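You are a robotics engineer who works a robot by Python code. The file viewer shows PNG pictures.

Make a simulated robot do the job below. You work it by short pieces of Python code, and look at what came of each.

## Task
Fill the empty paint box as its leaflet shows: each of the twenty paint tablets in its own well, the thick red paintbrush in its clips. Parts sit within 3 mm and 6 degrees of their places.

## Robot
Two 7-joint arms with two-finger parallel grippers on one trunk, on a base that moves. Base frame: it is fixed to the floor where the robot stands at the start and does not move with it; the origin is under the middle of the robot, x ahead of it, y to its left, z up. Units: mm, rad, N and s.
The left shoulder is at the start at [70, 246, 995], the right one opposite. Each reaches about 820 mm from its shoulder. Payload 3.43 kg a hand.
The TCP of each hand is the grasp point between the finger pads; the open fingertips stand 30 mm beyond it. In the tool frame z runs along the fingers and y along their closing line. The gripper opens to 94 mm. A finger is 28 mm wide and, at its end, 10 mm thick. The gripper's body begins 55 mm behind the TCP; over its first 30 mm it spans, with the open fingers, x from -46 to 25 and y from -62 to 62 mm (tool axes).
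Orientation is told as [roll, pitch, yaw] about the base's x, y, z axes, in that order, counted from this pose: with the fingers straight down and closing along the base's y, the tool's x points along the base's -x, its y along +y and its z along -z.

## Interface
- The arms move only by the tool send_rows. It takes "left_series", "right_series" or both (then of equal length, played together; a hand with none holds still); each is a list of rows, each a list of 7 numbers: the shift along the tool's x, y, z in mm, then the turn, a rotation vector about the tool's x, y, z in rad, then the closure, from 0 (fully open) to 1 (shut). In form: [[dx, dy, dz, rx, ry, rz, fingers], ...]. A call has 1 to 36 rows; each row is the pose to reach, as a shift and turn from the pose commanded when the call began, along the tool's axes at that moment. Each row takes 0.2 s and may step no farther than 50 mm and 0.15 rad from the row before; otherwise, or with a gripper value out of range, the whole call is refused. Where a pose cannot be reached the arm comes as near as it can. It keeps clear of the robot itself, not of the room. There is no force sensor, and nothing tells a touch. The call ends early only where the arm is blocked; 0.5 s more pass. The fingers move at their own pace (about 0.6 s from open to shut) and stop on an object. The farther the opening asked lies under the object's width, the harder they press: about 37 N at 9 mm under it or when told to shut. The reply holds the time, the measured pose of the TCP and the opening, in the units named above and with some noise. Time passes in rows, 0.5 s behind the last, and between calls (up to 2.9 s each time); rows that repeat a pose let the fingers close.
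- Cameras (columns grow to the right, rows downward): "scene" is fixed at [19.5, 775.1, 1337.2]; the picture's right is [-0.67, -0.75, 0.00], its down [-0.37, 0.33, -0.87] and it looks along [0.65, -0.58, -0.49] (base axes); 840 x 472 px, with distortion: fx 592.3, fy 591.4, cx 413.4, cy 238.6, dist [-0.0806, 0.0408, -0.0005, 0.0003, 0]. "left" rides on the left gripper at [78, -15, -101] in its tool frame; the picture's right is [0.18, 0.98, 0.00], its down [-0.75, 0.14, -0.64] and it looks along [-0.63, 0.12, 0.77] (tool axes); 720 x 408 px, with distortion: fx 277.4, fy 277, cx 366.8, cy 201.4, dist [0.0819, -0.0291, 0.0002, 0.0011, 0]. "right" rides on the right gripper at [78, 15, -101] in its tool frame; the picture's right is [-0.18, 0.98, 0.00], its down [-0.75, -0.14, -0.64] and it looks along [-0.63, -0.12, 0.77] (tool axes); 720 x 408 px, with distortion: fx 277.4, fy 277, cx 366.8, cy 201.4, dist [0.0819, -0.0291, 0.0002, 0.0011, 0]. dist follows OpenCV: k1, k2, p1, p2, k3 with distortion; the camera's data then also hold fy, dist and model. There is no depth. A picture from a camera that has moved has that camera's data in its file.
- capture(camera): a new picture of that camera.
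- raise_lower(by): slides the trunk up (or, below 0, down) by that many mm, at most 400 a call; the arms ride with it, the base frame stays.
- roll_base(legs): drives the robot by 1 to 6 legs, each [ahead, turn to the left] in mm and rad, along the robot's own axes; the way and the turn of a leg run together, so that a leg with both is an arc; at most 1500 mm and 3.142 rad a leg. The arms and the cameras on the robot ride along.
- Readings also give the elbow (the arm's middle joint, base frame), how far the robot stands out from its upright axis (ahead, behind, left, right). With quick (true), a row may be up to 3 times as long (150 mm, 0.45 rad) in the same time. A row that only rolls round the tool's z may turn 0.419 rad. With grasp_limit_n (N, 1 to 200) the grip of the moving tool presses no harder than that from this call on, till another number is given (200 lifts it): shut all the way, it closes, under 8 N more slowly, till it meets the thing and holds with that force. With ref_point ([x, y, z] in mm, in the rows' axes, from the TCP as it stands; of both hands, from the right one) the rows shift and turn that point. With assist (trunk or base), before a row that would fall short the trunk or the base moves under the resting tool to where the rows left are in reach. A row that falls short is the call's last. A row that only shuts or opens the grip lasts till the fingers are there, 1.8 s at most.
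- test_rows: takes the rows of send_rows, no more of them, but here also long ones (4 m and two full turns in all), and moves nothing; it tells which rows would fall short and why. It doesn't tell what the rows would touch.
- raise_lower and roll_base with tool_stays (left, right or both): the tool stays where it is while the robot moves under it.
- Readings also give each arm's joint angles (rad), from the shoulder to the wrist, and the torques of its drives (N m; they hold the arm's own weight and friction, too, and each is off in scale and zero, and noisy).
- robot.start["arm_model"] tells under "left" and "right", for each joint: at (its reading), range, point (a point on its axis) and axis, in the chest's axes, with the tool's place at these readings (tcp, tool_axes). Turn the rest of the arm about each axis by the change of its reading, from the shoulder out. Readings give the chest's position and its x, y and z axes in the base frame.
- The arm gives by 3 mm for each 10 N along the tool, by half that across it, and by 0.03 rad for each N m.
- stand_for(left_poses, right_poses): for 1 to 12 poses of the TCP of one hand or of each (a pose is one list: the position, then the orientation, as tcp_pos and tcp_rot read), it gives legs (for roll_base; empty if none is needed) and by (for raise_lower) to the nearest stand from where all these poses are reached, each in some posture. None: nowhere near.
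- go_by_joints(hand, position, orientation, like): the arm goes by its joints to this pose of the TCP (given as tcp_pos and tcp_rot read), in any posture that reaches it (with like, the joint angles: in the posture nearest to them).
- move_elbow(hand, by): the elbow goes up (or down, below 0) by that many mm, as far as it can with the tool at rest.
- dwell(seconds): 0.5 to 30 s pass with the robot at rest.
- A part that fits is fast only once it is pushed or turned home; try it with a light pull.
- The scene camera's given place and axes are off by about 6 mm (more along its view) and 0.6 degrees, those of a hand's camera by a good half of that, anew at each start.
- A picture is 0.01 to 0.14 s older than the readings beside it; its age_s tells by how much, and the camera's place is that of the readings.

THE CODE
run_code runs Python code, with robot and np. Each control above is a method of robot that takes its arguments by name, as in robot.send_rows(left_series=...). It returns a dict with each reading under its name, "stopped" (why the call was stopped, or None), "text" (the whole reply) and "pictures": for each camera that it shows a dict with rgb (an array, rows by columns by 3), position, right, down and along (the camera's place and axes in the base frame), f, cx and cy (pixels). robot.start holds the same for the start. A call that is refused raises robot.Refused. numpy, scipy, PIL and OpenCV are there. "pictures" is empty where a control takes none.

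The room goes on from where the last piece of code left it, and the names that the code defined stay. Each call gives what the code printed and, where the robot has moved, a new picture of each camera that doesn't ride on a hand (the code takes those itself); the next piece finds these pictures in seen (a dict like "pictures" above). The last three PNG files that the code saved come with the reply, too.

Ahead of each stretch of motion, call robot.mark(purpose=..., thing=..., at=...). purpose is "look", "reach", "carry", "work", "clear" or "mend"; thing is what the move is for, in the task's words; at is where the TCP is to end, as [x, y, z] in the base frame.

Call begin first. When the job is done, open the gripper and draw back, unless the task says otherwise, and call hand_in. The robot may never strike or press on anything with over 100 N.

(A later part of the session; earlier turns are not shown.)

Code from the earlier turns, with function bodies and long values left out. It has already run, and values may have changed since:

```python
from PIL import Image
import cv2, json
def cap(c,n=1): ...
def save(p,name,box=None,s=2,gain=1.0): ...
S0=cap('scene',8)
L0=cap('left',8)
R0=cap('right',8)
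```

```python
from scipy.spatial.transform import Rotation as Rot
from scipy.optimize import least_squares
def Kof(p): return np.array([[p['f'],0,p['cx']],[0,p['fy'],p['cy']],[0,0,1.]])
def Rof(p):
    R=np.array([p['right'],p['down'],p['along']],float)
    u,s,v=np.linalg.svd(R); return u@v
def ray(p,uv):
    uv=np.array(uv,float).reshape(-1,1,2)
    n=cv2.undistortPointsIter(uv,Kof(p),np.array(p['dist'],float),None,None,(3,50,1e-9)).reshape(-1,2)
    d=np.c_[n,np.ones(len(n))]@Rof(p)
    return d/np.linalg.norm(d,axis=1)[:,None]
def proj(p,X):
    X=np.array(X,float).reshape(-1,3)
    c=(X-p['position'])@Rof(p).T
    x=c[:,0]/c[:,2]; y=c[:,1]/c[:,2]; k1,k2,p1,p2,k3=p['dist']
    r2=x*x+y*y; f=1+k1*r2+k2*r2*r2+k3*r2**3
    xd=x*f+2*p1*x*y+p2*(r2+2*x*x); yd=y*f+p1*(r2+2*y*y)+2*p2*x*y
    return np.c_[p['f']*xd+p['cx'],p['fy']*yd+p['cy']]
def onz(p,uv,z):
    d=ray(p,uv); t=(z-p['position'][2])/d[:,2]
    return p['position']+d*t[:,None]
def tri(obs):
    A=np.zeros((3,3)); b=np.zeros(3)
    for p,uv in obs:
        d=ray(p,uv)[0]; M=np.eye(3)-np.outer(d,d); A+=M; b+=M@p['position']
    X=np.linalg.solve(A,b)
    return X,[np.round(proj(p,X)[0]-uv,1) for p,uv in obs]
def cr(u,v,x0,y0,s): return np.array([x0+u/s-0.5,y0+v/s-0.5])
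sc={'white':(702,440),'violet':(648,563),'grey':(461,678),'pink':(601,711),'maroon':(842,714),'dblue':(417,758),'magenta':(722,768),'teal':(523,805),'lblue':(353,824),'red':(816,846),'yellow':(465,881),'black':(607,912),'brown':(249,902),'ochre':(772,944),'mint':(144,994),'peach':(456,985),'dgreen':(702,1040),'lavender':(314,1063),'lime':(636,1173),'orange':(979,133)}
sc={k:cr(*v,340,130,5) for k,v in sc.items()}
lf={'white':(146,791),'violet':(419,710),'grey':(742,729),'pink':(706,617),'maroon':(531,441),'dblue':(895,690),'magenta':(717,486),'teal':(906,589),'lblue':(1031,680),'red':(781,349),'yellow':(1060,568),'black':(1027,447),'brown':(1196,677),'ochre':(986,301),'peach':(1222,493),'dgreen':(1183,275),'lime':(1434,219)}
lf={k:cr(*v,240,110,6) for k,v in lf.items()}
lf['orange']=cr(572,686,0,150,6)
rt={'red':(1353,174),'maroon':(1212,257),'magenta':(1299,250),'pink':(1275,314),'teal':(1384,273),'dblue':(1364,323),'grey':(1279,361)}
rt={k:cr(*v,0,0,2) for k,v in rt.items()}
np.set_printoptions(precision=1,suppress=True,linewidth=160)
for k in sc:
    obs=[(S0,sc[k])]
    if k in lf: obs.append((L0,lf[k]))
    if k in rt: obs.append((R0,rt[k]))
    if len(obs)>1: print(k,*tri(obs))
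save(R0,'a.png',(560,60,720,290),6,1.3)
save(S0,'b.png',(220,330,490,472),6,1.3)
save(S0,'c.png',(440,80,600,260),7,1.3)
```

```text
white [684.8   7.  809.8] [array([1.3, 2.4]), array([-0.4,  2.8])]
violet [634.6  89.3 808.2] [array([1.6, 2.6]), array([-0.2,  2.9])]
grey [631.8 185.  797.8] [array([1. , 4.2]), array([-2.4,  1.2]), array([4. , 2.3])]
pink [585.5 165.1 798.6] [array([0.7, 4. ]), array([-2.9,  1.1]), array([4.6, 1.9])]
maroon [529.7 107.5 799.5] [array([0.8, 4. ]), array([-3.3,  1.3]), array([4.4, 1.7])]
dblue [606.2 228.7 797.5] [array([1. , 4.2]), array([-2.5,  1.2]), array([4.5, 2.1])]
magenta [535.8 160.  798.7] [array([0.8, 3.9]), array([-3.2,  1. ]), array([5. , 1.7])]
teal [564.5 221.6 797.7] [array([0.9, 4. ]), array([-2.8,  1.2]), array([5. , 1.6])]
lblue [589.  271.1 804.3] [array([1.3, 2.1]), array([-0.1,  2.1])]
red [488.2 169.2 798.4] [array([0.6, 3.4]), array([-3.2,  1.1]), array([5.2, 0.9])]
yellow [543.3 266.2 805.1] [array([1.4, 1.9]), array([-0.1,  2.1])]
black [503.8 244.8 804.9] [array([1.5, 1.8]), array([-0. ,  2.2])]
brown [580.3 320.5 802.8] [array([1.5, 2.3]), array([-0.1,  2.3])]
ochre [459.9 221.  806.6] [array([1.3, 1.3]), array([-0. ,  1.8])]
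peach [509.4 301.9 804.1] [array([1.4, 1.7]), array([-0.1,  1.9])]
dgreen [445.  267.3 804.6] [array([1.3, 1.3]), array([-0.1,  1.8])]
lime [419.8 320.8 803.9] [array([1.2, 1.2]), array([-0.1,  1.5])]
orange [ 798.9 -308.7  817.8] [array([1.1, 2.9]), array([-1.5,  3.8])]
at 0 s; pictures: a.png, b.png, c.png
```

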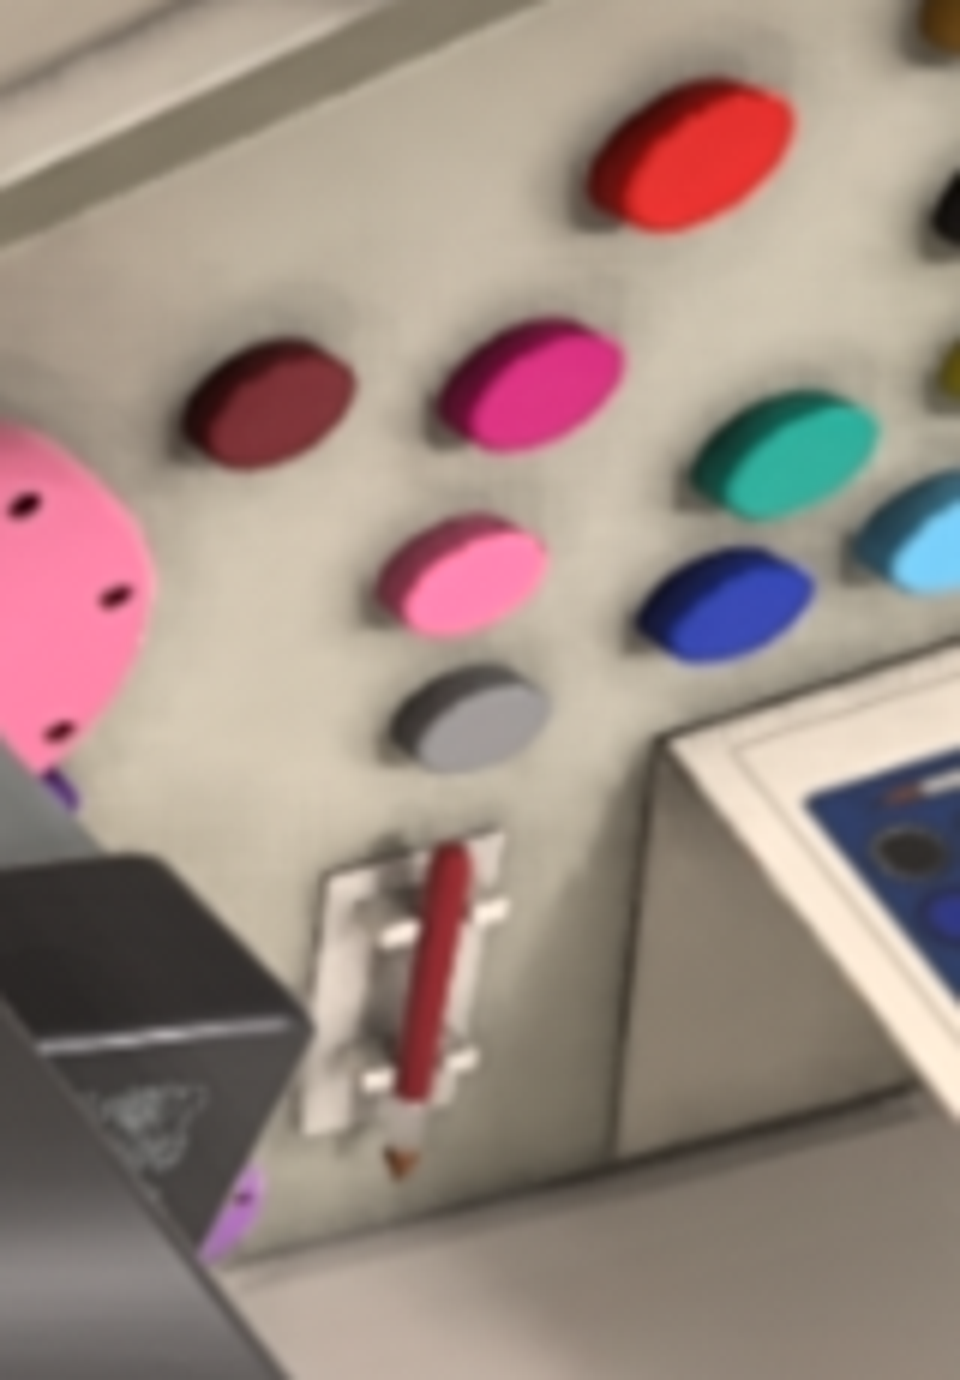

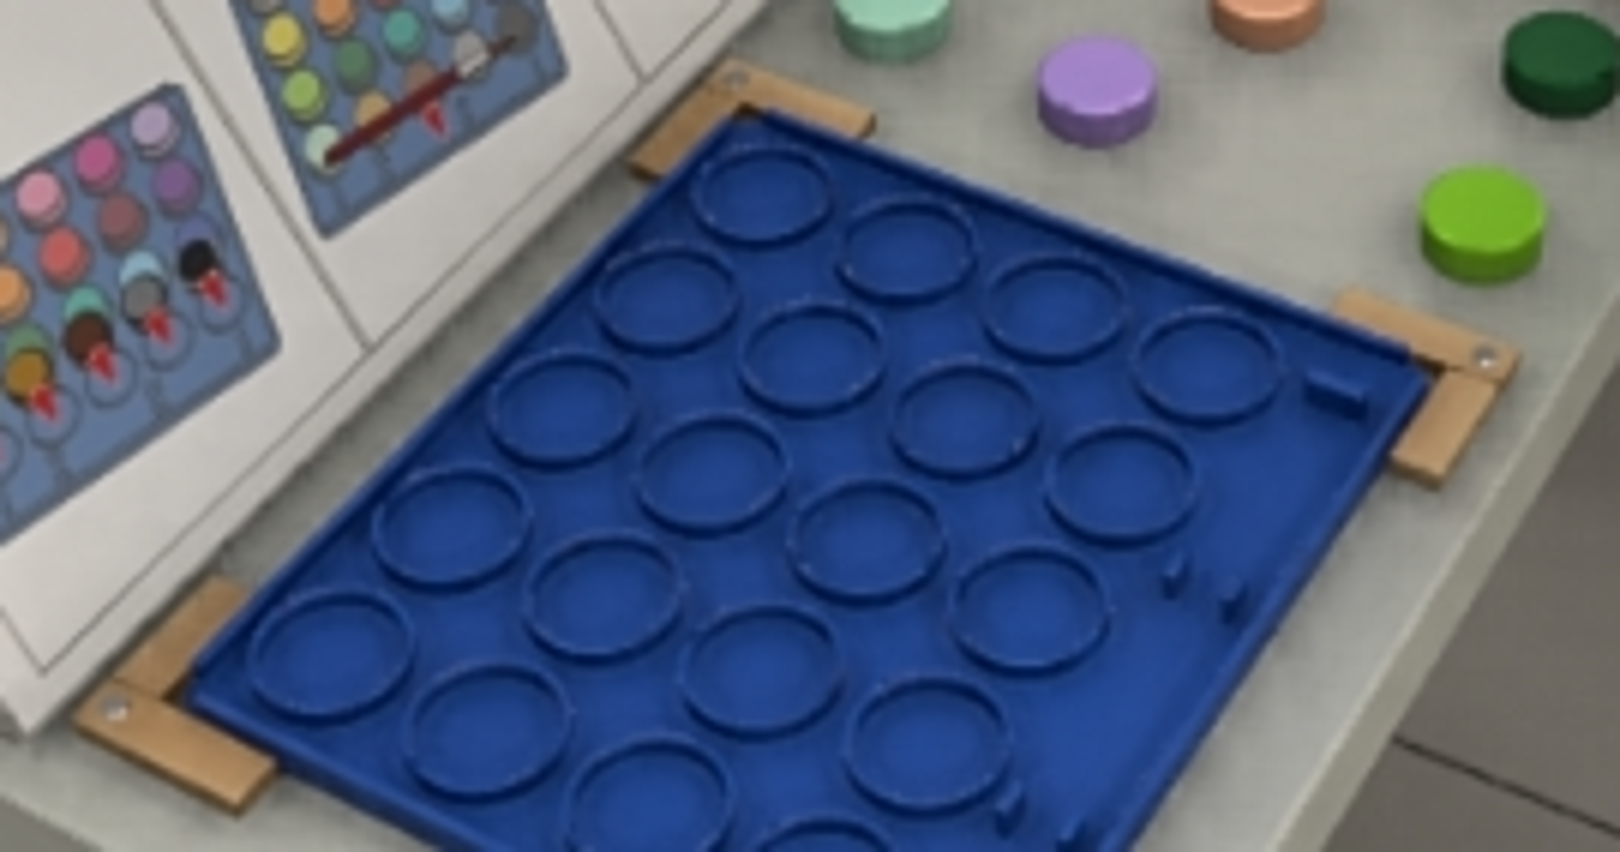

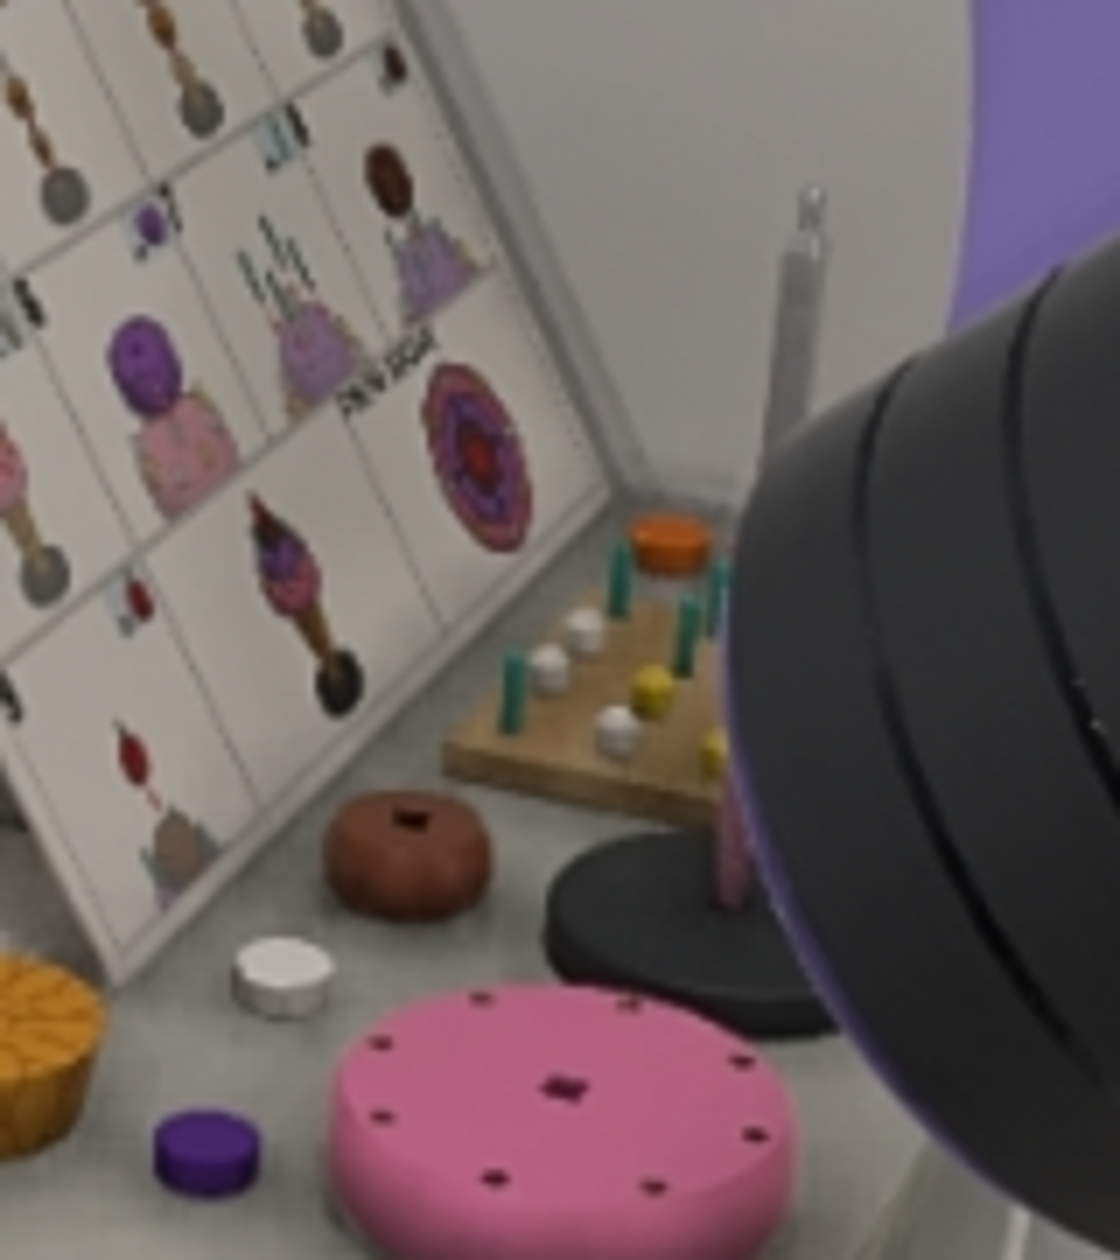

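```python
ws={(0,0):(331,655),(0,1):(452,527),(0,2):(562,408),(0,3):(666,299),(0,4):(762,194),(1,0):(487,732),(1,1):(605,597),(1,2):(712,473),(1,3):(812,358),(1,4):(905,249),(2,0):(648,810),(2,1):(761,670),(2,2):(866,540),(2,3):(964,420),(2,4):(1055,308),(3,1):(929,745),(3,2):(1029,609),(3,3):(1121,484),(3,4):(1206,366)}
ws={k:cr(*v,220,330,6) for k,v in ws.items()}
wl={(3,4):(254,521),(3,3):(418,499),(3,2):(589,476),(3,1):(765,453),(3,0):(946,428),(2,4):(227,643),(2,3):(381,623),(2,2):(541,604),(2,1):(706,584),(2,0):(876,563),(1,3):(347,733),(1,2):(498,716),(1,1):(654,699),(1,0):(815,681),(0,2):(460,820),(0,1):(607,805),(0,0):(759,787)}
wl={k:cr(*v,480,70,6) for k,v in wl.items()}
rt={'red':(703,160),'maroon':(279,410),'magenta':(541,391),'pink':(471,583),'teal':(796,461),'dblue':(735,611),'grey':(479,727)}
rt={k:cr(*v,560,60,6) for k,v in rt.items()}
def adj(p,d):
    q=dict(p); R=Rof(p)
    q['position']=p['position']+R.T@d[:3]
    R2=Rot.from_rotvec(d[3:6]).as_matrix()@R
    q['right'],q['down'],q['along']=R2
    return q
names=list(sc)
def wellpos(g,r,c):
    a=g[3]; u=np.array([np.cos(a),np.sin(a),0]); v=np.array([-np.sin(a),np.cos(a),0])
    return np.array(g[:3])+u*(1.5-r)*g[4]+v*(2-c)*g[5]
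def res(x):
    cs=[adj(S0,x[0:6]),adj(L0,x[6:12]),adj(R0,x[12:18])]
    g=x[18:24]; zt=x[24]; T=x[25:].reshape(-1,2)
    o=[x[0:3]/np.array([4,4,6]),x[3:6]/0.007,x[6:9]/2.5,x[9:12]/0.004,x[12:15]/2.5,x[15:18]/0.005]
    for i,k in enumerate(names):
        X=[*T[i],zt]
        for c,d in zip(cs,[sc,lf,rt]):
            if k in d: o.append((proj(c,X)[0]-d[k])/0.3)
    for c,d in zip(cs,[ws,wl]):
        for k in d: o.append((proj(c,wellpos(g,*k))[0]-d[k])/0.3)
    return np.concatenate(o)
x0=np.r_[np.zeros(18),450,470,795,0.37,44,44,800,np.array([onz(S0,sc[k],802)[0,:2] for k in names]).ravel()]
s=least_squares(res,x0,x_scale='jac'); x=s.x
cov=np.linalg.inv(s.jac.T@s.jac); sd=np.sqrt(np.diag(cov))
np.set_printoptions(precision=3)
print(s.cost,len(s.fun)); print(x[:18].reshape(3,6)); print(x[18:25],sd[18:25])
G=x[18:24].copy(); ZT=x[24]; TAB={k:x[25+2*i:27+2*i].copy() for i,k in enumerate(names)}
S1,L1,R1=adj(S0,x[0:6]),adj(L0,x[6:12]),adj(R0,x[12:18])
A0=G[3]; RU=np.array([[np.cos(A0),np.sin(A0),0],[-np.sin(A0),np.cos(A0),0],[0,0,1]])
np.set_printoptions(precision=1)
for k in names: print(k,TAB[k],(RU@[*TAB[k],0])[:2])
for k in [(0,0),(0,4),(3,0),(3,4)]: print(k,wellpos(G,*k),RU@wellpos(G,*k))
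def ortho(p,z,u0,u1,v0,v1,s=1.3,grid=50):
    us=np.arange(u1,u0,-1/s); vs=np.arange(v1,v0,-1/s)
    U,V=np.meshgrid(us,vs,indexing='ij')
    X=np.c_[U.ravel(),V.ravel(),np.full(U.size,z)]@RU
    uv=proj(p,X).reshape(*U.shape,2).astype(np.float32)
    im=cv2.remap(np.clip(p['rgb']*1.25,0,255).astype(np.uint8),uv[...,0],uv[...,1],cv2.INTER_CUBIC)
    if grid:
        for u in range(int(np.ceil(u0/grid)*grid),int(u1),grid):
            y=int((u1-u)*s); im[y:y+1,::4]=(255,255,0); cv2.putText(im,str(u),(2,y-2),0,0.4,(255,0,0),1)
        for v in range(int(np.ceil(v0/grid)*grid),int(v1),grid):
            y=int((v1-v)*s); im[::4,y:y+1]=(255,255,0); cv2.putText(im,str(v),(y+2,12),0,0.4,(255,0,0),1)
    return im
Image.fromarray(ortho(L1,ZT-10,440,900,-720,460)).save('a.png')
Image.fromarray(ortho(S1,ZT-10,440,900,-720,460)).save('b.png')
Image.fromarray(ortho(R1,ZT-10,440,900,-720,460)).save('c.png')
```

```text
23.27210376985455 180
[[-1.848  0.808  0.917  0.011  0.001 -0.004]
 [-1.    -1.448  0.615  0.003 -0.    -0.001]
 [ 0.569  1.085 -1.378 -0.001 -0.004  0.   ]]
[459.137 490.649 787.379   0.345  38.088  38.124 792.74 ] [2.411 3.107 2.954 0.003 0.259 0.246 2.948]
white [696.5   1.6] [ 656.  -234.2]
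violet [643.9  86.8] [ 635.3 -136.2]
grey [633.8 189.2] [660.5 -36.4]
pink [587.3 169.7] [610.1 -39.1]
maroon [531.4 111.5] [537.8 -74.9]
dblue [607.8 233.2] [650.9  13.8]
magenta [537.4 164.3] [561.3 -27.2]
teal [566.1 226.3] [609.3  21.4]
lblue [594.7 273.3] [652.1  56. ]
red [489.1 173.7] [519.   -2.1]
yellow [548.9 268.3] [607.3  66.7]
black [508.6 246.8] [562.1  60.2]
brown [584.9 323.6] [659.9 106.5]
ochre [464.7 222.4] [512.6  52. ]
mint [571.4 375. ] [664.6 159.6]
peach [513.8 304.8] [586.6 113. ]
dgreen [448.6 269.9] [513.5 102.2]
lavender [515.  358.5] [605.9 163.1]
lime [422.7 324.3] [507.5 162.2]
orange [ 822.8 -332.4] [ 661.8 -591.2]
(0, 0) [487.1 581.7 787.4] [655.2 382.6 787.4]
(0, 4) [538.7 438.2 787.4] [655.2 230.1 787.4]
(3, 0) [379.6 543.1 787.4] [540.9 382.6 787.4]
(3, 4) [431.2 399.6 787.4] [540.9 230.1 787.4]
at 0 s; pictures: a.png, b.png, c.png
```

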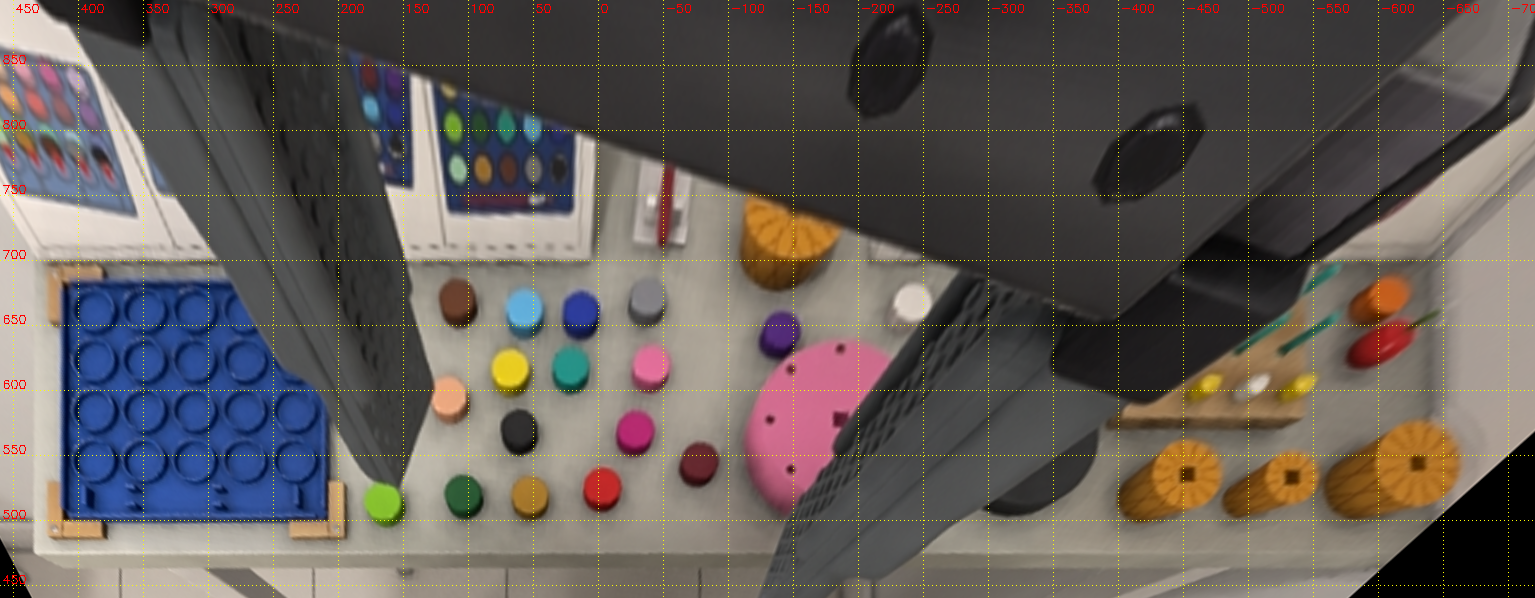

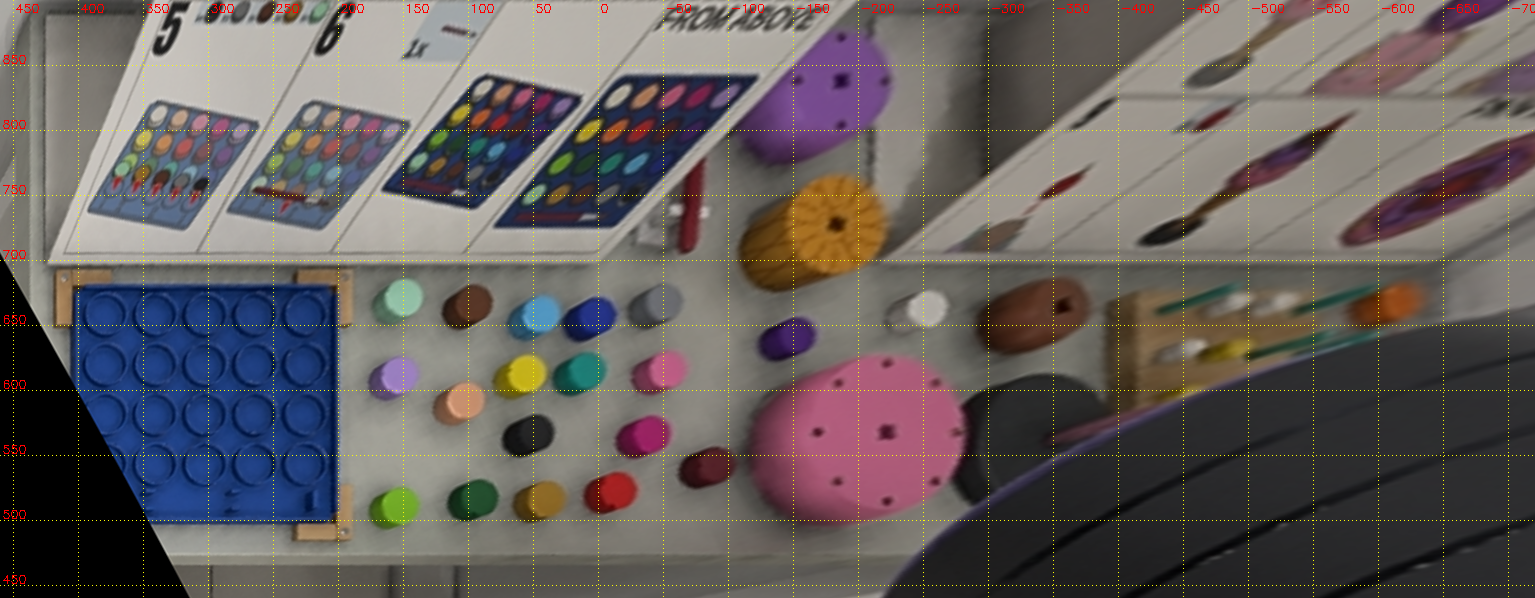

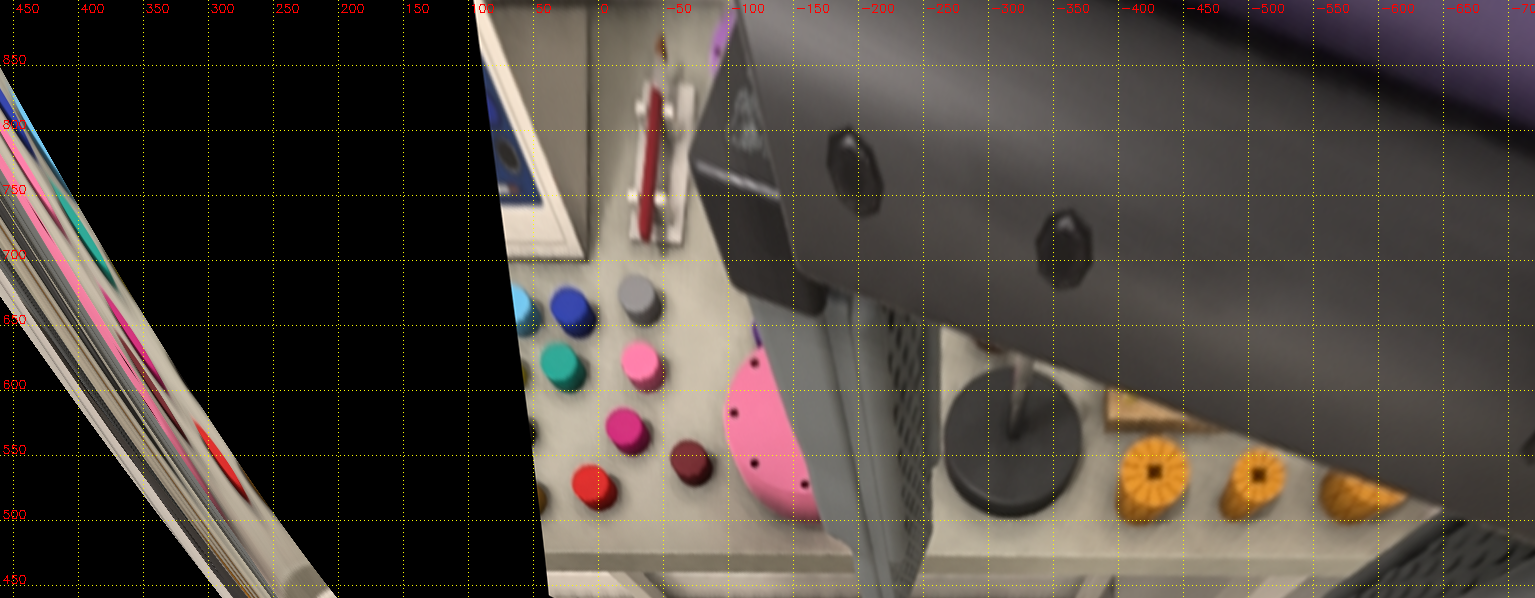

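```python
print(np.array([q['pictures']['left']['position'] for q in L0['reads']]))
print(np.array([q['pictures']['left']['along'] for q in L0['reads']])*1000)
from scipy.ndimage import gaussian_filter
from scipy.special import erf
def lin(a): return (np.clip(a,0,255)/255.)**2.2
def sdf_poly(P,pts):
    # signed distance (positive inside) to convex polygon
    h=cv2.convexHull((P*100).astype(np.float32),returnPoints=False).ravel(); Q=P[h]
    E=np.roll(Q,-1,0)-Q; L=np.linalg.norm(E,axis=1); ok=L>1e-6; Q=Q[ok];E=E[ok]/L[ok,None]
    N=np.c_[-E[:,1],E[:,0]]
    if np.mean(np.sum((Q.mean(0)-Q)*N,1))<0: N=-N
    return np.min(pts@N.T-np.sum(Q*N,1),axis=1)
TH=np.linspace(0,2*np.pi,48,endpoint=False); CIR=np.c_[np.cos(TH),np.sin(TH),0*TH]
def tab_setup(p,X,r,h,pad=2.5,mask=None):
    top=proj(p,X+CIR*r); bot=proj(p,X+CIR*r-[0,0,h]); A=np.r_[top,bot]
    x0,y0=np.floor(A.min(0)-pad-1).astype(int); x1,y1=np.ceil(A.max(0)+pad+1).astype(int)
    H,W=p['rgb'].shape[:2]
    xs,ys=np.meshgrid(np.arange(max(x0,0),min(x1+1,W)),np.arange(max(y0,0),min(y1+1,H)))
    pts=np.c_[xs.ravel(),ys.ravel()]
    d=sdf_poly(A,pts.astype(float)); k=d>-pad
    if mask is not None: k&=mask[pts[:,1],pts[:,0]]
    pts=pts[k]
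    return pts.astype(float),p['rgb'][pts[:,1],pts[:,0]].astype(float)
def tab_res(p,X,r,h,st,sig=0.7):
    pts,col=st
    top=proj(p,X+CIR*r); bot=proj(p,X+CIR*r-[0,0,h])
    a=0.5+0.5*erf(sdf_poly(top,pts)/sig/1.414); b=0.5+0.5*erf(sdf_poly(np.r_[top,bot],pts)/sig/1.414)
    q=(pts-pts.mean(0))/(pts.std(0)+1e-6)
    sd_=np.clip(b-a,0,1)
    B=np.c_[a,sd_,sd_*q[:,0],sd_*q[:,1],1-b,(1-b)*q[:,0],(1-b)*q[:,1]]
    c=np.linalg.solve(B.T@B+1e-3*np.eye(7),B.T@col)
    return (B@c-col).ravel()
for k in ['red','magenta','pink','teal','dblue','yellow','lblue','ochre','dgreen','maroon']:
    out=[]
    for p in [S1,L1]:
        y=np.r_[TAB[k],13.5,10,0.7]
        for it in range(2):
            st=tab_setup(p,np.r_[y[:2],ZT],y[2],y[3])
            y=least_squares(lambda y:tab_res(p,np.r_[y[:2],ZT],y[2],y[3],st,y[4]),y,diff_step=None,x_scale=[1,1,1,1,.1]).x
        out.append(y)
    np.set_printoptions(precision=2); print(k,*out)
AM=robot.start['arm_model']
def fk(side,q):
    m=AM[side]; R=np.eye(3); t=np.zeros(3); pts=[]
    for i in range(7):
        p=np.array(m['point'][i]); a=np.array(m['axis'][i]); a=a/np.linalg.norm(a)
        pts.append(R@p+t)
        Ri=Rot.from_rotvec(a*(q[i]-m['at'][i])).as_matrix()
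        t=R@(p-Ri@p)+t; R=R@Ri
    return R@np.array(m['tcp'])+t, R@np.array(m['tool_axes']).T, np.array(pts)
for q4 in [0.035,0.2,0.4,0.6,1.0,2.0,2.3,2.513]:
    q=np.array(AM['right']['at']); q[3]=q4; pts=fk('right',q)[2]; print(q4,np.linalg.norm(pts[5]-pts[1]))
print(fk('right',np.zeros(7)))
```

```text
[[ 251.7  125.4 1166. ]
 [ 251.7  125.4 1166. ]
 [ 251.7  125.4 1166. ]
 [ 251.7  125.4 1166. ]
 [ 251.7  125.4 1166. ]
 [ 251.7  125.4 1166. ]
 [ 251.7  125.4 1166. ]
 [ 251.7  125.4 1166. ]]
[[ 630.5  118.2 -767.1]
 [ 630.5  118.2 -767.1]
 [ 630.5  118.2 -767.1]
 [ 630.5  118.2 -767.1]
 [ 630.5  118.2 -767.1]
 [ 630.5  118.2 -767.1]
 [ 630.5  118.2 -767.1]
 [ 630.5  118.2 -767.1]]
red [488.92 173.52  13.71  10.34   0.64] [489.97 173.86  13.82   9.6    0.8 ]
magenta [537.36 164.27  13.89  10.23   0.56] [538.46 164.77  13.82   9.67   0.75]
pink [587.15 169.39  13.96  10.7    0.6 ] [588.19 170.14  13.84   9.86   0.7 ]
teal [565.98 226.51  13.85  10.52   0.71] [566.4  226.69  13.7    9.01   0.72]
dblue [608.13 233.2   13.69  10.99   0.51] [608.82 233.5   13.76   9.81   0.62]
yellow [548.35 268.58  13.85  10.49   0.78] [549.17 268.76  13.84   9.05   0.78]
lblue [594.27 273.63  13.9   10.65   0.67] [595.04 273.88  13.95   9.71   0.73]
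ochre [464.05 222.64  13.8   10.34   0.6 ] [465.32 222.82  14.04   8.82   0.84]
dgreen [448.28 270.06  13.93  10.11   0.49] [449.53 270.27  13.96   9.23   0.64]
maroon [532.41 109.94  13.6   11.27   0.45] [532.59 111.31  13.98   8.9    0.61]
0.035 624.9788434769331
0.2 626.8541399667067
0.4 623.4406598965043
0.6 613.8305500462368
1.0 576.4729431837923
2.0 388.9072506995788
2.3 311.74649722238405
2.513 252.95082052275342
(array([  69.85, -246.3 , -813.94]), array([[-1., -0.,  0.],
       [-0.,  1., -0.],
       [-0., -0., -1.]]), array([[  69.9 , -177.1 ,    0.1 ],
       [  69.9 , -246.3 ,    0.1 ],
       [  69.9 , -246.31,  -86.71],
       [  40.27, -246.22, -289.43],
       [  69.93, -246.31, -396.5 ],
       [  69.95, -246.26, -623.94],
       [  69.89, -246.31, -678.94]]))
at 0 s; pictures: none, as the robot has not moved
```

```python
def T2B(X): return np.array(X,float)@RU
def B2T(X): return np.array(X,float)@RU.T
def onplane(p,uv,axis,val):
    d=B2T(ray(p,uv)); o=B2T(p['position']); t=(val-o[axis])/d[:,axis]; return o+d*t[:,None]
np.set_printoptions(precision=1)
print('rod top',onplane(S1,cr(812,186,440,80,7),0,560),onplane(S1,cr(812,186,440,80,7),1,-315))
print('rod foot',onplane(S1,cr(733,905,440,80,7),2,797), onplane(R1,cr(875,412,0,0,2),2,797))
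print('leaflet1 corners', onplane(S1,[(226,452),(402,275)],2,783), onplane(S1,[(76,227)],1,424), onplane(S1,[(317,112)],1,3))
print('leaflet2 corners', onplane(S1,[(456,220),(527.5,150.5)],2,783), onplane(S1,[(387.5,79.5)],1,-212), onplane(S1,[(477,38)],1,-632))
print('cherry',onplane(L1,cr(502,612,0,150,6),2,797),onplane(L1,cr(443,672,0,150,6),2,830))
print('table right edge',onplane(L1,[cr(10,275,0,150,6),cr(270,520,0,150,6),cr(555,738,0,150,6)],2,783))
print('wall foot (R)',onplane(R1,[cr(645,190,0,0,2),cr(583,108,0,0,2),cr(760,325,0,0,2)],2,0))
print('legs foot',onplane(L1,[cr(957,60,0,0,2),cr(435,155,0,0,2),cr(940,228,0,0,2)],2,0))
print('brush end',tri([(S1,cr(386,624,340,130,5)),(L1,cr(735,818,240,110,6)),(R1,cr(452,848,560,60,6))]))
X,_=tri([(S1,cr(386,624,340,130,5)),(L1,cr(735,818,240,110,6)),(R1,cr(452,848,560,60,6))]); print(B2T(X))
print('brush tip',onplane(R1,[cr(400,1180,560,60,6),cr(413,1098,560,60,6)],2,X[2]))
save(S0,'a.png',(380,370,480,472),14,1.8)
save(S0,'b.png',(225,390,345,472),12,1.8)
save(S0,'c.png',(680,0,840,140),8,1.5)
```

```text
rod top [[ 560.  -340.7 1001.3]] [[ 553.3 -315.  1009.4]]
rod foot [[ 553.7 -321.   797. ]] [[ 551.3 -314.7  797. ]]
leaflet1 corners [[695.1 423.  783. ]
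 [697.5   1.6 783. ]] [[ 850.   424.  1042.3]] [[ 846.3    3.  1044.6]]
leaflet2 corners [[ 699.7 -219.   783. ]
 [ 696.4 -639.9  783. ]] [[ 844.7 -212.  1045.2]] [[ 844.2 -632.  1046.9]]
cherry [[ 621.1 -577.7  797. ]] [[ 612.  -561.2  830. ]]
table right edge [[ 484.2 -622.4  783. ]
 [ 582.8 -636.1  783. ]
 [ 698.7 -636.5  783. ]]
wall foot (R) [[ 482.4 -616.     0. ]
 [ 308.2 -627.3    0. ]
 [ 878.7 -565.7    0. ]]
legs foot [[ 525.6  388.8    0. ]
 [ 526.5 -599.4    0. ]
 [ 830.9  387.     0. ]]
brush end (array([669.1, 192.4, 799.2]), [array([-0.1,  0.1]), array([-0.3,  0.1]), array([ 0.2, -0.2])])
[694.8 -45.4 799.2]
brush tip [[844.7 -58.4 799.2]
 [802.8 -54.7 799.2]]
at 0 s; pictures: a.png, b.png, c.png
```

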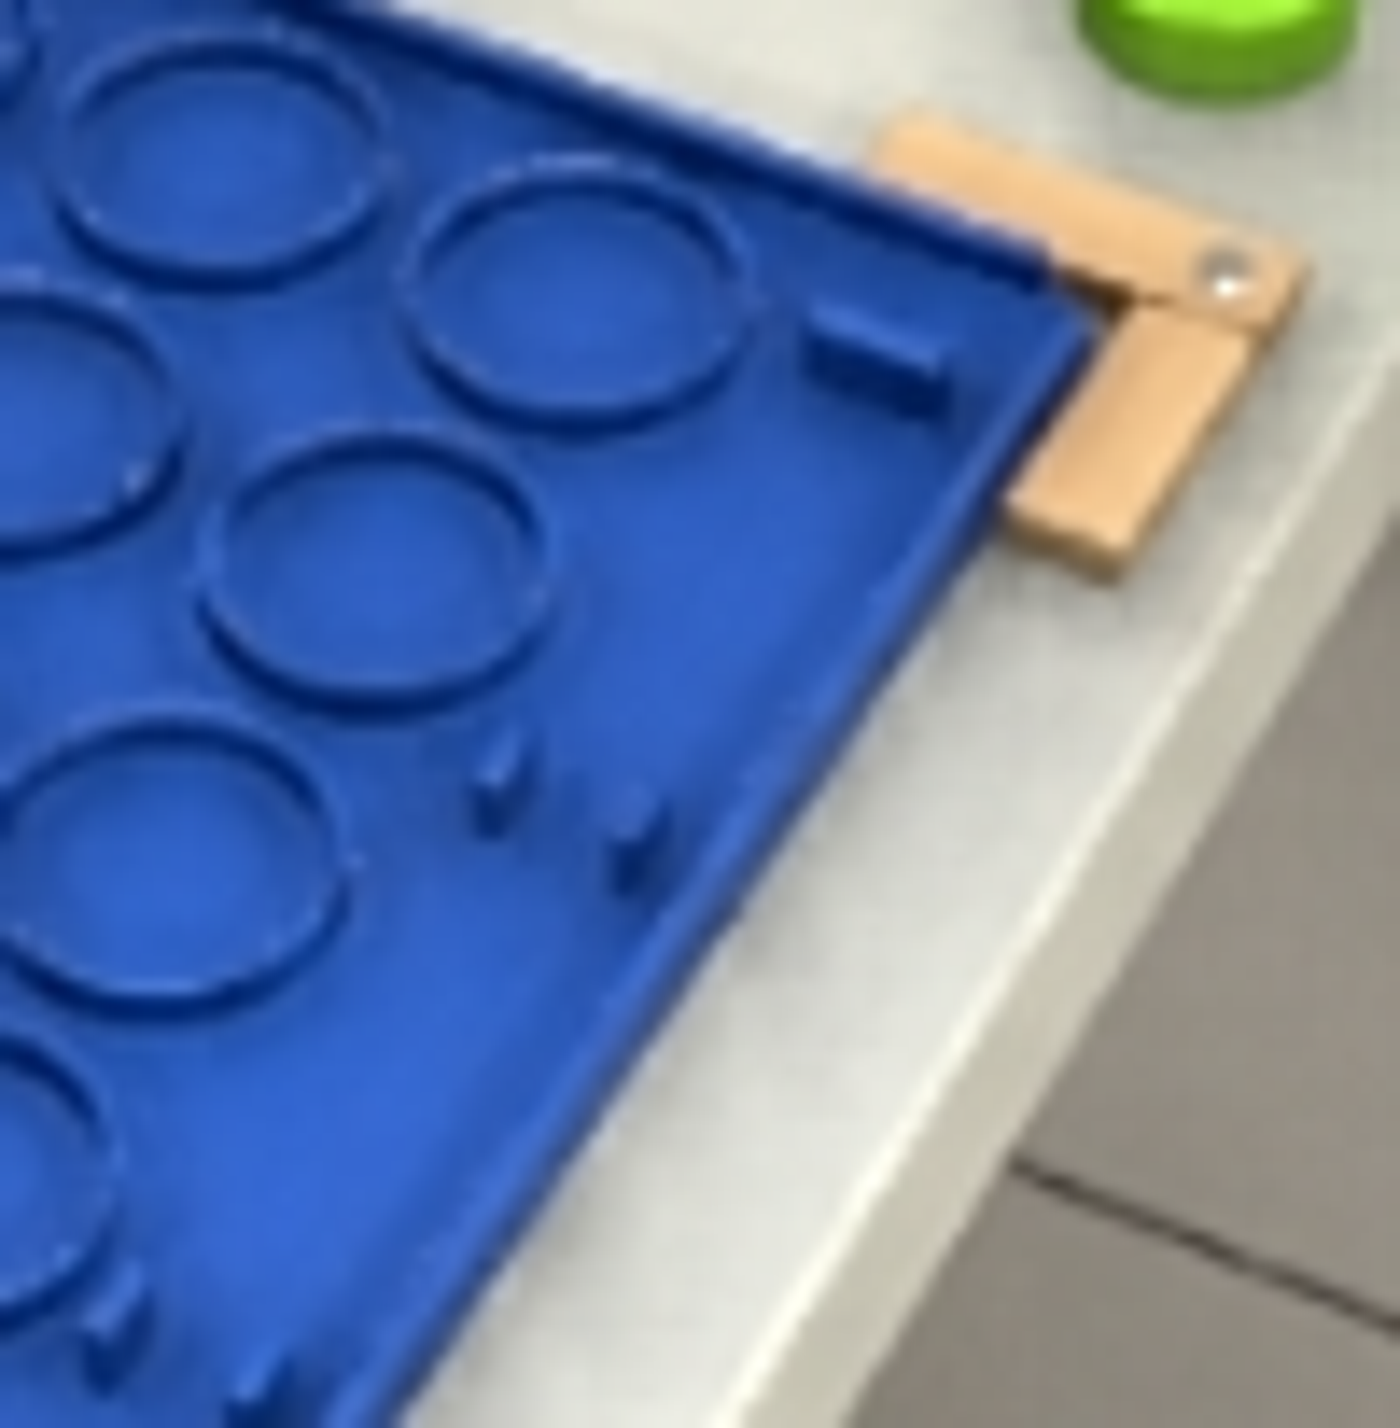

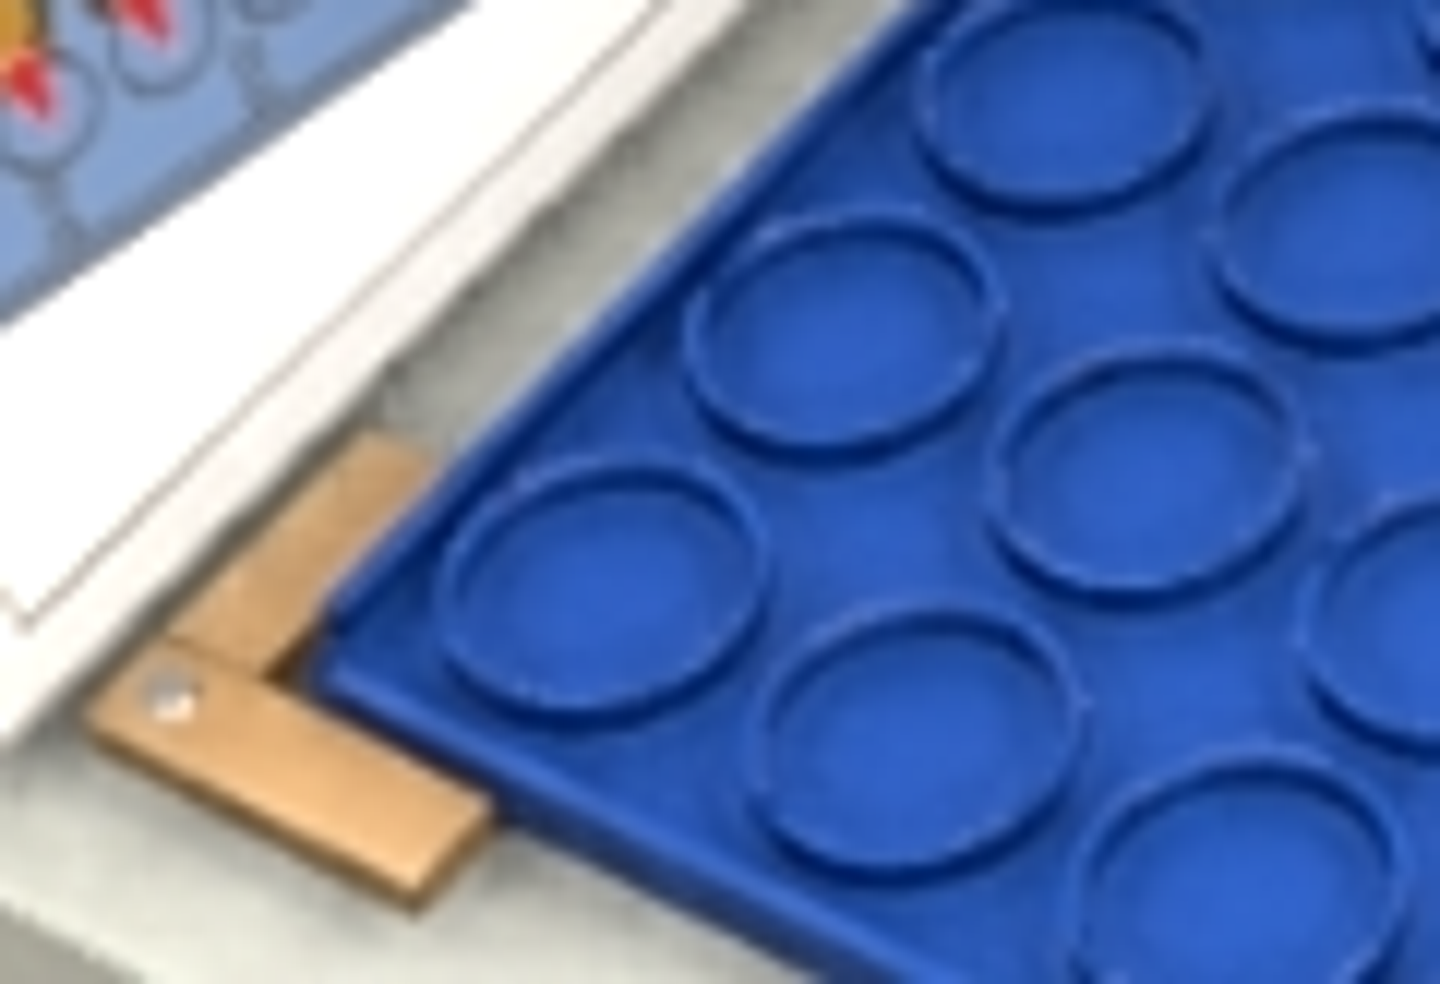

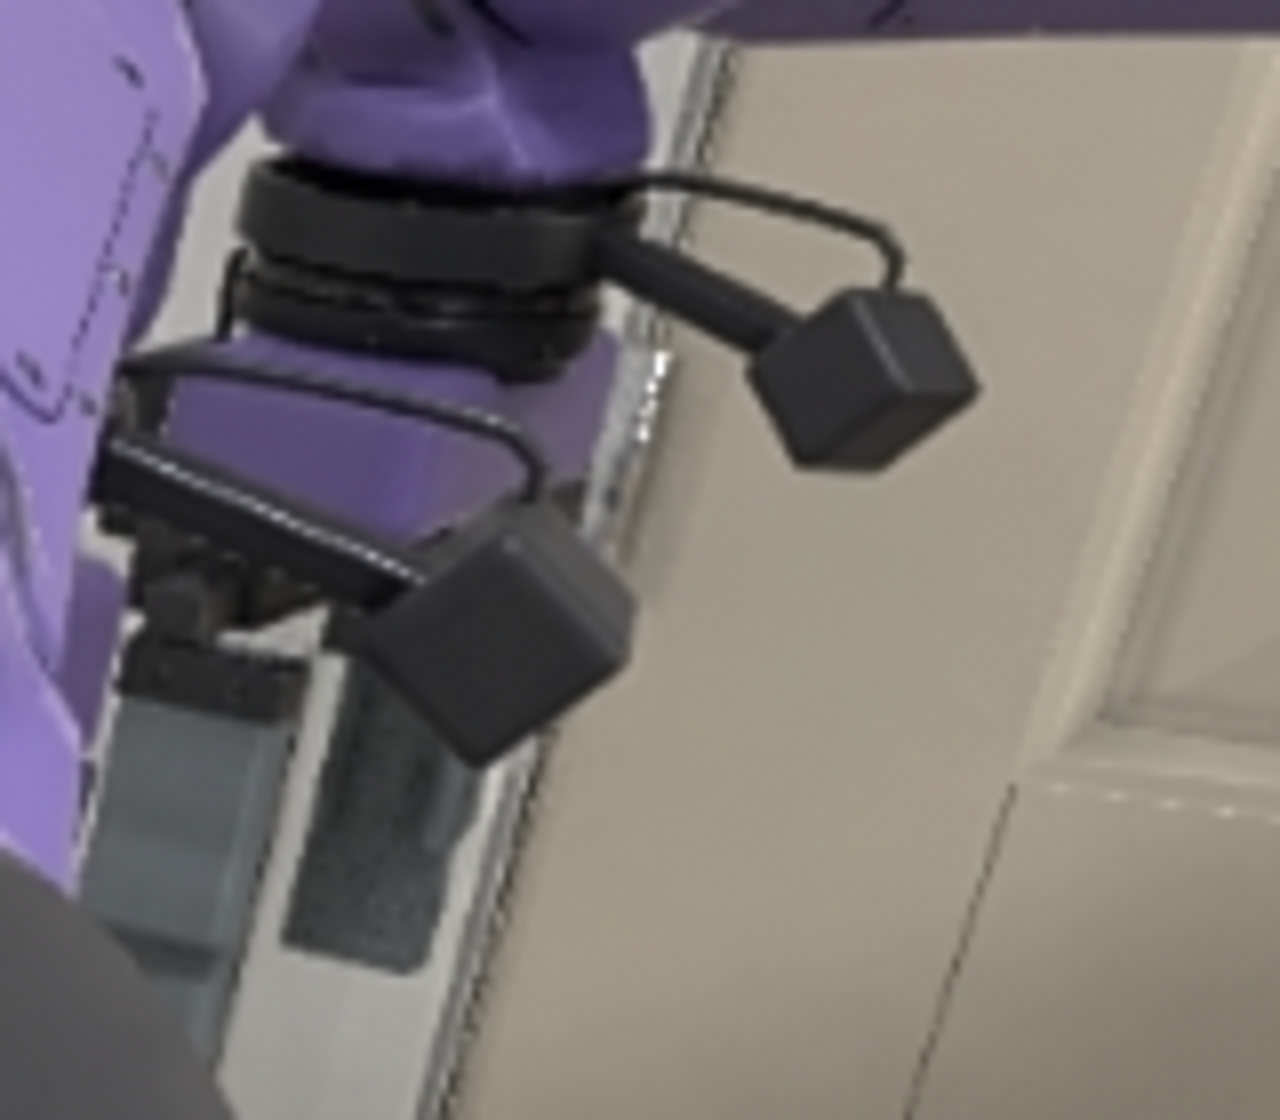

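```python
R_DOWN=np.diag([-1.,1.,-1.])
def Rz(a): return Rot.from_rotvec([0,0,a]).as_matrix()
def rpy2R(r): return Rot.from_euler('xyz',r).as_matrix()@R_DOWN
def R2rpy(R): return Rot.from_matrix(R@R_DOWN.T).as_euler('xyz')
def toolR(psi,ty=0,tx=0):
    # yaw psi (deg) from the table's u axis; ty, tx: leans about the tool's own y and x (deg)
    return Rz(A0+np.radians(psi))@R_DOWN@Rot.from_rotvec([0,np.radians(ty),0]).as_matrix()@Rot.from_rotvec([np.radians(tx),0,0]).as_matrix()
RNG=np.array(AM['right']['range'])
def ik(side,p,R,q0,w=0.02):
    def f(q):
        t,Rq,_=fk(side,q)
        return np.r_[(t-p),200*Rot.from_matrix(R.T@Rq).as_rotvec(),w*50*(q-q0)]
    s=least_squares(f,np.clip(q0,RNG[:,0]+1e-3,RNG[:,1]-1e-3),bounds=(RNG[:,0],RNG[:,1]),max_nfev=60)
    return s.x,np.linalg.norm(s.fun[:6])
def chest(ub,vb,hd,z): 
    return T2B([ub,vb,z]),Rz(A0+np.radians(hd))
ZP=ZT-5+30
def keyposes():
    K=[]
    for k in ['lavender','magenta','white','violet','maroon','red']:
        K.append((k,np.r_[TAB[k],ZP],toolR(-45)))
        K.append(('w',wellpos(G,0,0 if k=='white' else 4)*[1,1,0]+[0,0,ZP+3],toolR(-45)))
    Ro=toolR(-80,-15); K.append(('orange',np.r_[TAB['orange'],ZP-30]-30*Ro[:,2],Ro))
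    K.append(('ow',wellpos(G,1,1)-30*toolR(-45,-15)[:,2],toolR(-45,-15)))
    K.append(('w30',wellpos(G,3,0)*[1,1,0]+[0,0,ZP+3],toolR(-45)))
    K.append(('lime',np.r_[TAB['lime'],ZP],toolR(-45)))
    K.append(('brush',T2B([760,-50,825]),toolR(-5,0,0)))
    K.append(('clip',T2B([515,325,825]),toolR(-90,0,0)))
    return K
print(B2T(toolR(-90,-15)[:,2]))
for st in [(170,90,20,1100),(190,110,10,1120),(150,90,30,1100),(130,60,35,1130)]:
    c,Rc=chest(*st); q=np.array(AM['right']['at']); print(st,'shoulder',B2T(c+Rc@[70,-246,0]))
    for n,p,R in keyposes():
        q,e=ik('right',Rc.T@(p-c),Rc.T@R,q); pts=fk('right',q)[2]
        if n!='w': 
            np.set_printoptions(precision=2); print('  ',n,round(e,1),q,np.round(B2T(c+Rc@pts[3])),round(np.linalg.norm(pts[5]-pts[1])))
```

```text
[-0.  -0.3 -1. ]
(170, 90, 20, 1100) shoulder [ 319.9 -117.2 1100. ]
   lavender 0.0 [ 2.4  -0.19  0.37  1.91 -0.11 -0.57  1.9 ] [ 497.   16. 1289.] 411
   magenta 0.0 [ 2.6   0.07  0.02  2.44 -0.38 -0.21  1.6 ] [ 491.  -77. 1332.] 274
   white 0.0 [ 2.72  0.6  -0.53  2.09 -0.45 -0.51  1.05] [ 491. -241. 1300.] 368
   violet 0.0 [ 2.68  0.57 -0.26  2.23 -0.82 -0.52  1.65] [ 500. -226. 1302.] 329
   maroon 9.3 [ 2.63  0.17 -0.12  2.51 -0.55 -0.18  1.58] [ 493. -110. 1334.] 253
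   red 3.6 [ 2.62 -0.04  0.16  2.51 -0.31 -0.14  1.68] [ 474.  -43. 1336.] 253
   orange 0.0 [ 2.64  1.01 -0.95  1.24 -0.11 -0.7   0.89] [ 483. -333. 1208.] 543
   ow 0.0 [ 1.86 -0.4   0.77  1.03 -0.58 -1.41  2.71] [ 513.   93. 1154.] 573
   w30 0.0 [ 1.88 -0.35  0.91  1.17 -0.58 -1.23  2.7 ] [ 520.   84. 1163.] 554
   lime 0.0 [ 2.26  0.11  0.72  2.16 -0.98 -0.75  2.87] [ 547.  -47. 1268.] 349
   brush 0.0 [ 2.14  0.9   0.58  1.72 -0.93 -1.2   1.33] [ 559. -261. 1182.] 453
   clip 21.4 [ 2.29 -0.4   0.65  1.58 -0.07 -0.77  3.  ] [ 473.   76. 1254.] 482
(190, 110, 10, 1120) shoulder [ 301.65 -120.11 1120.  ]
   lavender 0.0 [ 2.34 -0.32  0.46  1.82 -0.11 -0.57  1.88] [ 493.   19. 1289.] 431
   magenta 0.0 [ 2.5  -0.03  0.15  2.35 -0.39 -0.19  1.58] [ 494.  -73. 1334.] 298
   white 0.0 [ 2.52  0.55 -0.28  2.   -0.49 -0.51  1.1 ] [ 491. -248. 1300.] 389
   violet 0.0 [ 1.27  1.39  1.54  2.15 -1.33 -1.58  2.21] [ 425. -383. 1096.] 352
   maroon 0.0 [ 1.31  1.38  1.4   2.47 -1.47 -1.61  2.58] [ 429. -381. 1093.] 265
   red 0.0 [ 1.33  1.08  1.37  2.45 -1.46 -1.68  2.89] [ 498. -330. 1075.] 272
   orange 0.0 [ 1.31  1.63  1.43  1.15 -1.28 -1.29  1.53] [ 364. -405. 1113.] 556
   ow 0.0 [ 1.4  -0.4   1.36  0.9  -1.21 -1.86  2.9 ] [ 524.   61. 1071.] 588
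   w30 0.0 [ 1.36 -0.36  1.45  1.07 -1.2  -1.72  2.94] [ 530.   51. 1061.] 568
   lime 0.0 [ 1.98  0.15  0.92  2.09 -1.18 -1.03  3.  ] [ 574.  -91. 1218.] 367
   brush 0.0 [ 1.8   0.8   0.96  1.61 -1.04 -1.33  1.36] [ 549. -271. 1154.] 476
   clip 39.2 [ 2.17 -0.4   0.78  1.55 -0.26 -0.77  3.  ] [ 501.   49. 1248.] 489
(150, 90, 30, 1100) shoulder [ 333.62  -88.04 1100.  ]
   lavender 0.0 [ 2.44 -0.05  0.21  2.03 -0.12 -0.49  1.85] [ 504.   35. 1301.] 382
   magenta 0.0 [ 2.65  0.18 -0.22  2.51 -0.42 -0.14  1.51] [ 501.  -60. 1336.] 253
   white 0.0 [ 2.88  0.66 -0.84  2.09 -0.4  -0.49  0.91] [ 496. -220. 1303.] 366
   violet 0.0 [ 2.73  0.47 -0.58  2.27 -0.36 -0.34  1.11] [ 513. -152. 1320.] 319
   maroon 21.3 [ 2.66  0.26 -0.4   2.51 -0.16 -0.18  1.09] [ 510.  -86. 1332.] 253
   red 21.4 [ 2.6   0.05 -0.07  2.51  0.03 -0.18  1.28] [ 493.  -15. 1332.] 253
   orange 0.0 [ 2.67  1.1  -1.28  1.14  0.33 -0.73  0.59] [ 517. -294. 1192.] 558
   ow 0.0 [ 2.09 -0.4   0.41  1.25 -0.21 -1.11  2.49] [ 480.  139. 1208.] 541
   w30 0.0 [ 2.13 -0.33  0.57  1.37 -0.19 -0.95  2.45] [ 487.  127. 1222.] 522
   lime 0.0 [ 2.53 -0.11  0.41  2.27 -0.43 -0.35  2.29] [ 474.   42. 1319.] 319
   brush 0.0 [ 2.5   0.77 -0.04  1.8  -0.68 -0.87  1.03] [ 563. -190. 1248.] 436
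   clip 0.3 [ 2.38 -0.4   0.49  1.69  0.06 -0.71  3.  ] [ 443.  120. 1271.] 459
(130, 60, 35, 1130) shoulder [ 328.44 -101.36 1130.  ]
   lavender 0.0 [ 2.32 -0.03  0.15  1.94 -0.11 -0.45  1.84] [ 510.   42. 1306.] 403
   magenta 0.0 [ 2.51  0.2  -0.24  2.44 -0.41 -0.05  1.52] [ 522.  -46. 1341.] 273
   white 0.0 [ 2.81  0.73 -0.86  2.06 -0.41 -0.4   0.93] [ 517. -226. 1313.] 374
   violet 0.0 [ 2.62  0.52 -0.58  2.22 -0.35 -0.25  1.11] [ 536. -150. 1328.] 332
   maroon 6.9 [ 2.54  0.29 -0.39  2.51 -0.32  0.01  1.23] [ 528.  -75. 1340.] 253
   red 4.2 [ 2.49  0.08 -0.1   2.51 -0.18  0.02  1.44] [ 506.   -8. 1341.] 253
   orange 0.0 [ 2.66  1.16 -1.34  1.15  0.4  -0.67  0.55] [ 526. -302. 1206.] 556
   ow 0.0 [ 1.97 -0.4   0.26  1.12 -0.13 -1.11  2.44] [ 468.  143. 1205.] 561
   w30 0.0 [ 2.03 -0.34  0.43  1.25 -0.09 -0.93  2.37] [ 473.  133. 1225.] 542
   lime 0.0 [ 2.42 -0.15  0.31  2.19 -0.33 -0.28  2.18] [ 470.   61. 1326.] 341
   brush 0.0 [ 2.42  0.76 -0.09  1.74 -0.62 -0.77  0.98] [ 575. -174. 1267.] 450
   clip 0.0 [ 2.25 -0.4   0.37  1.59  0.09 -0.7   2.97] [ 439.  126. 1274.] 480
at 0 s; pictures: none, as the robot has not moved
```

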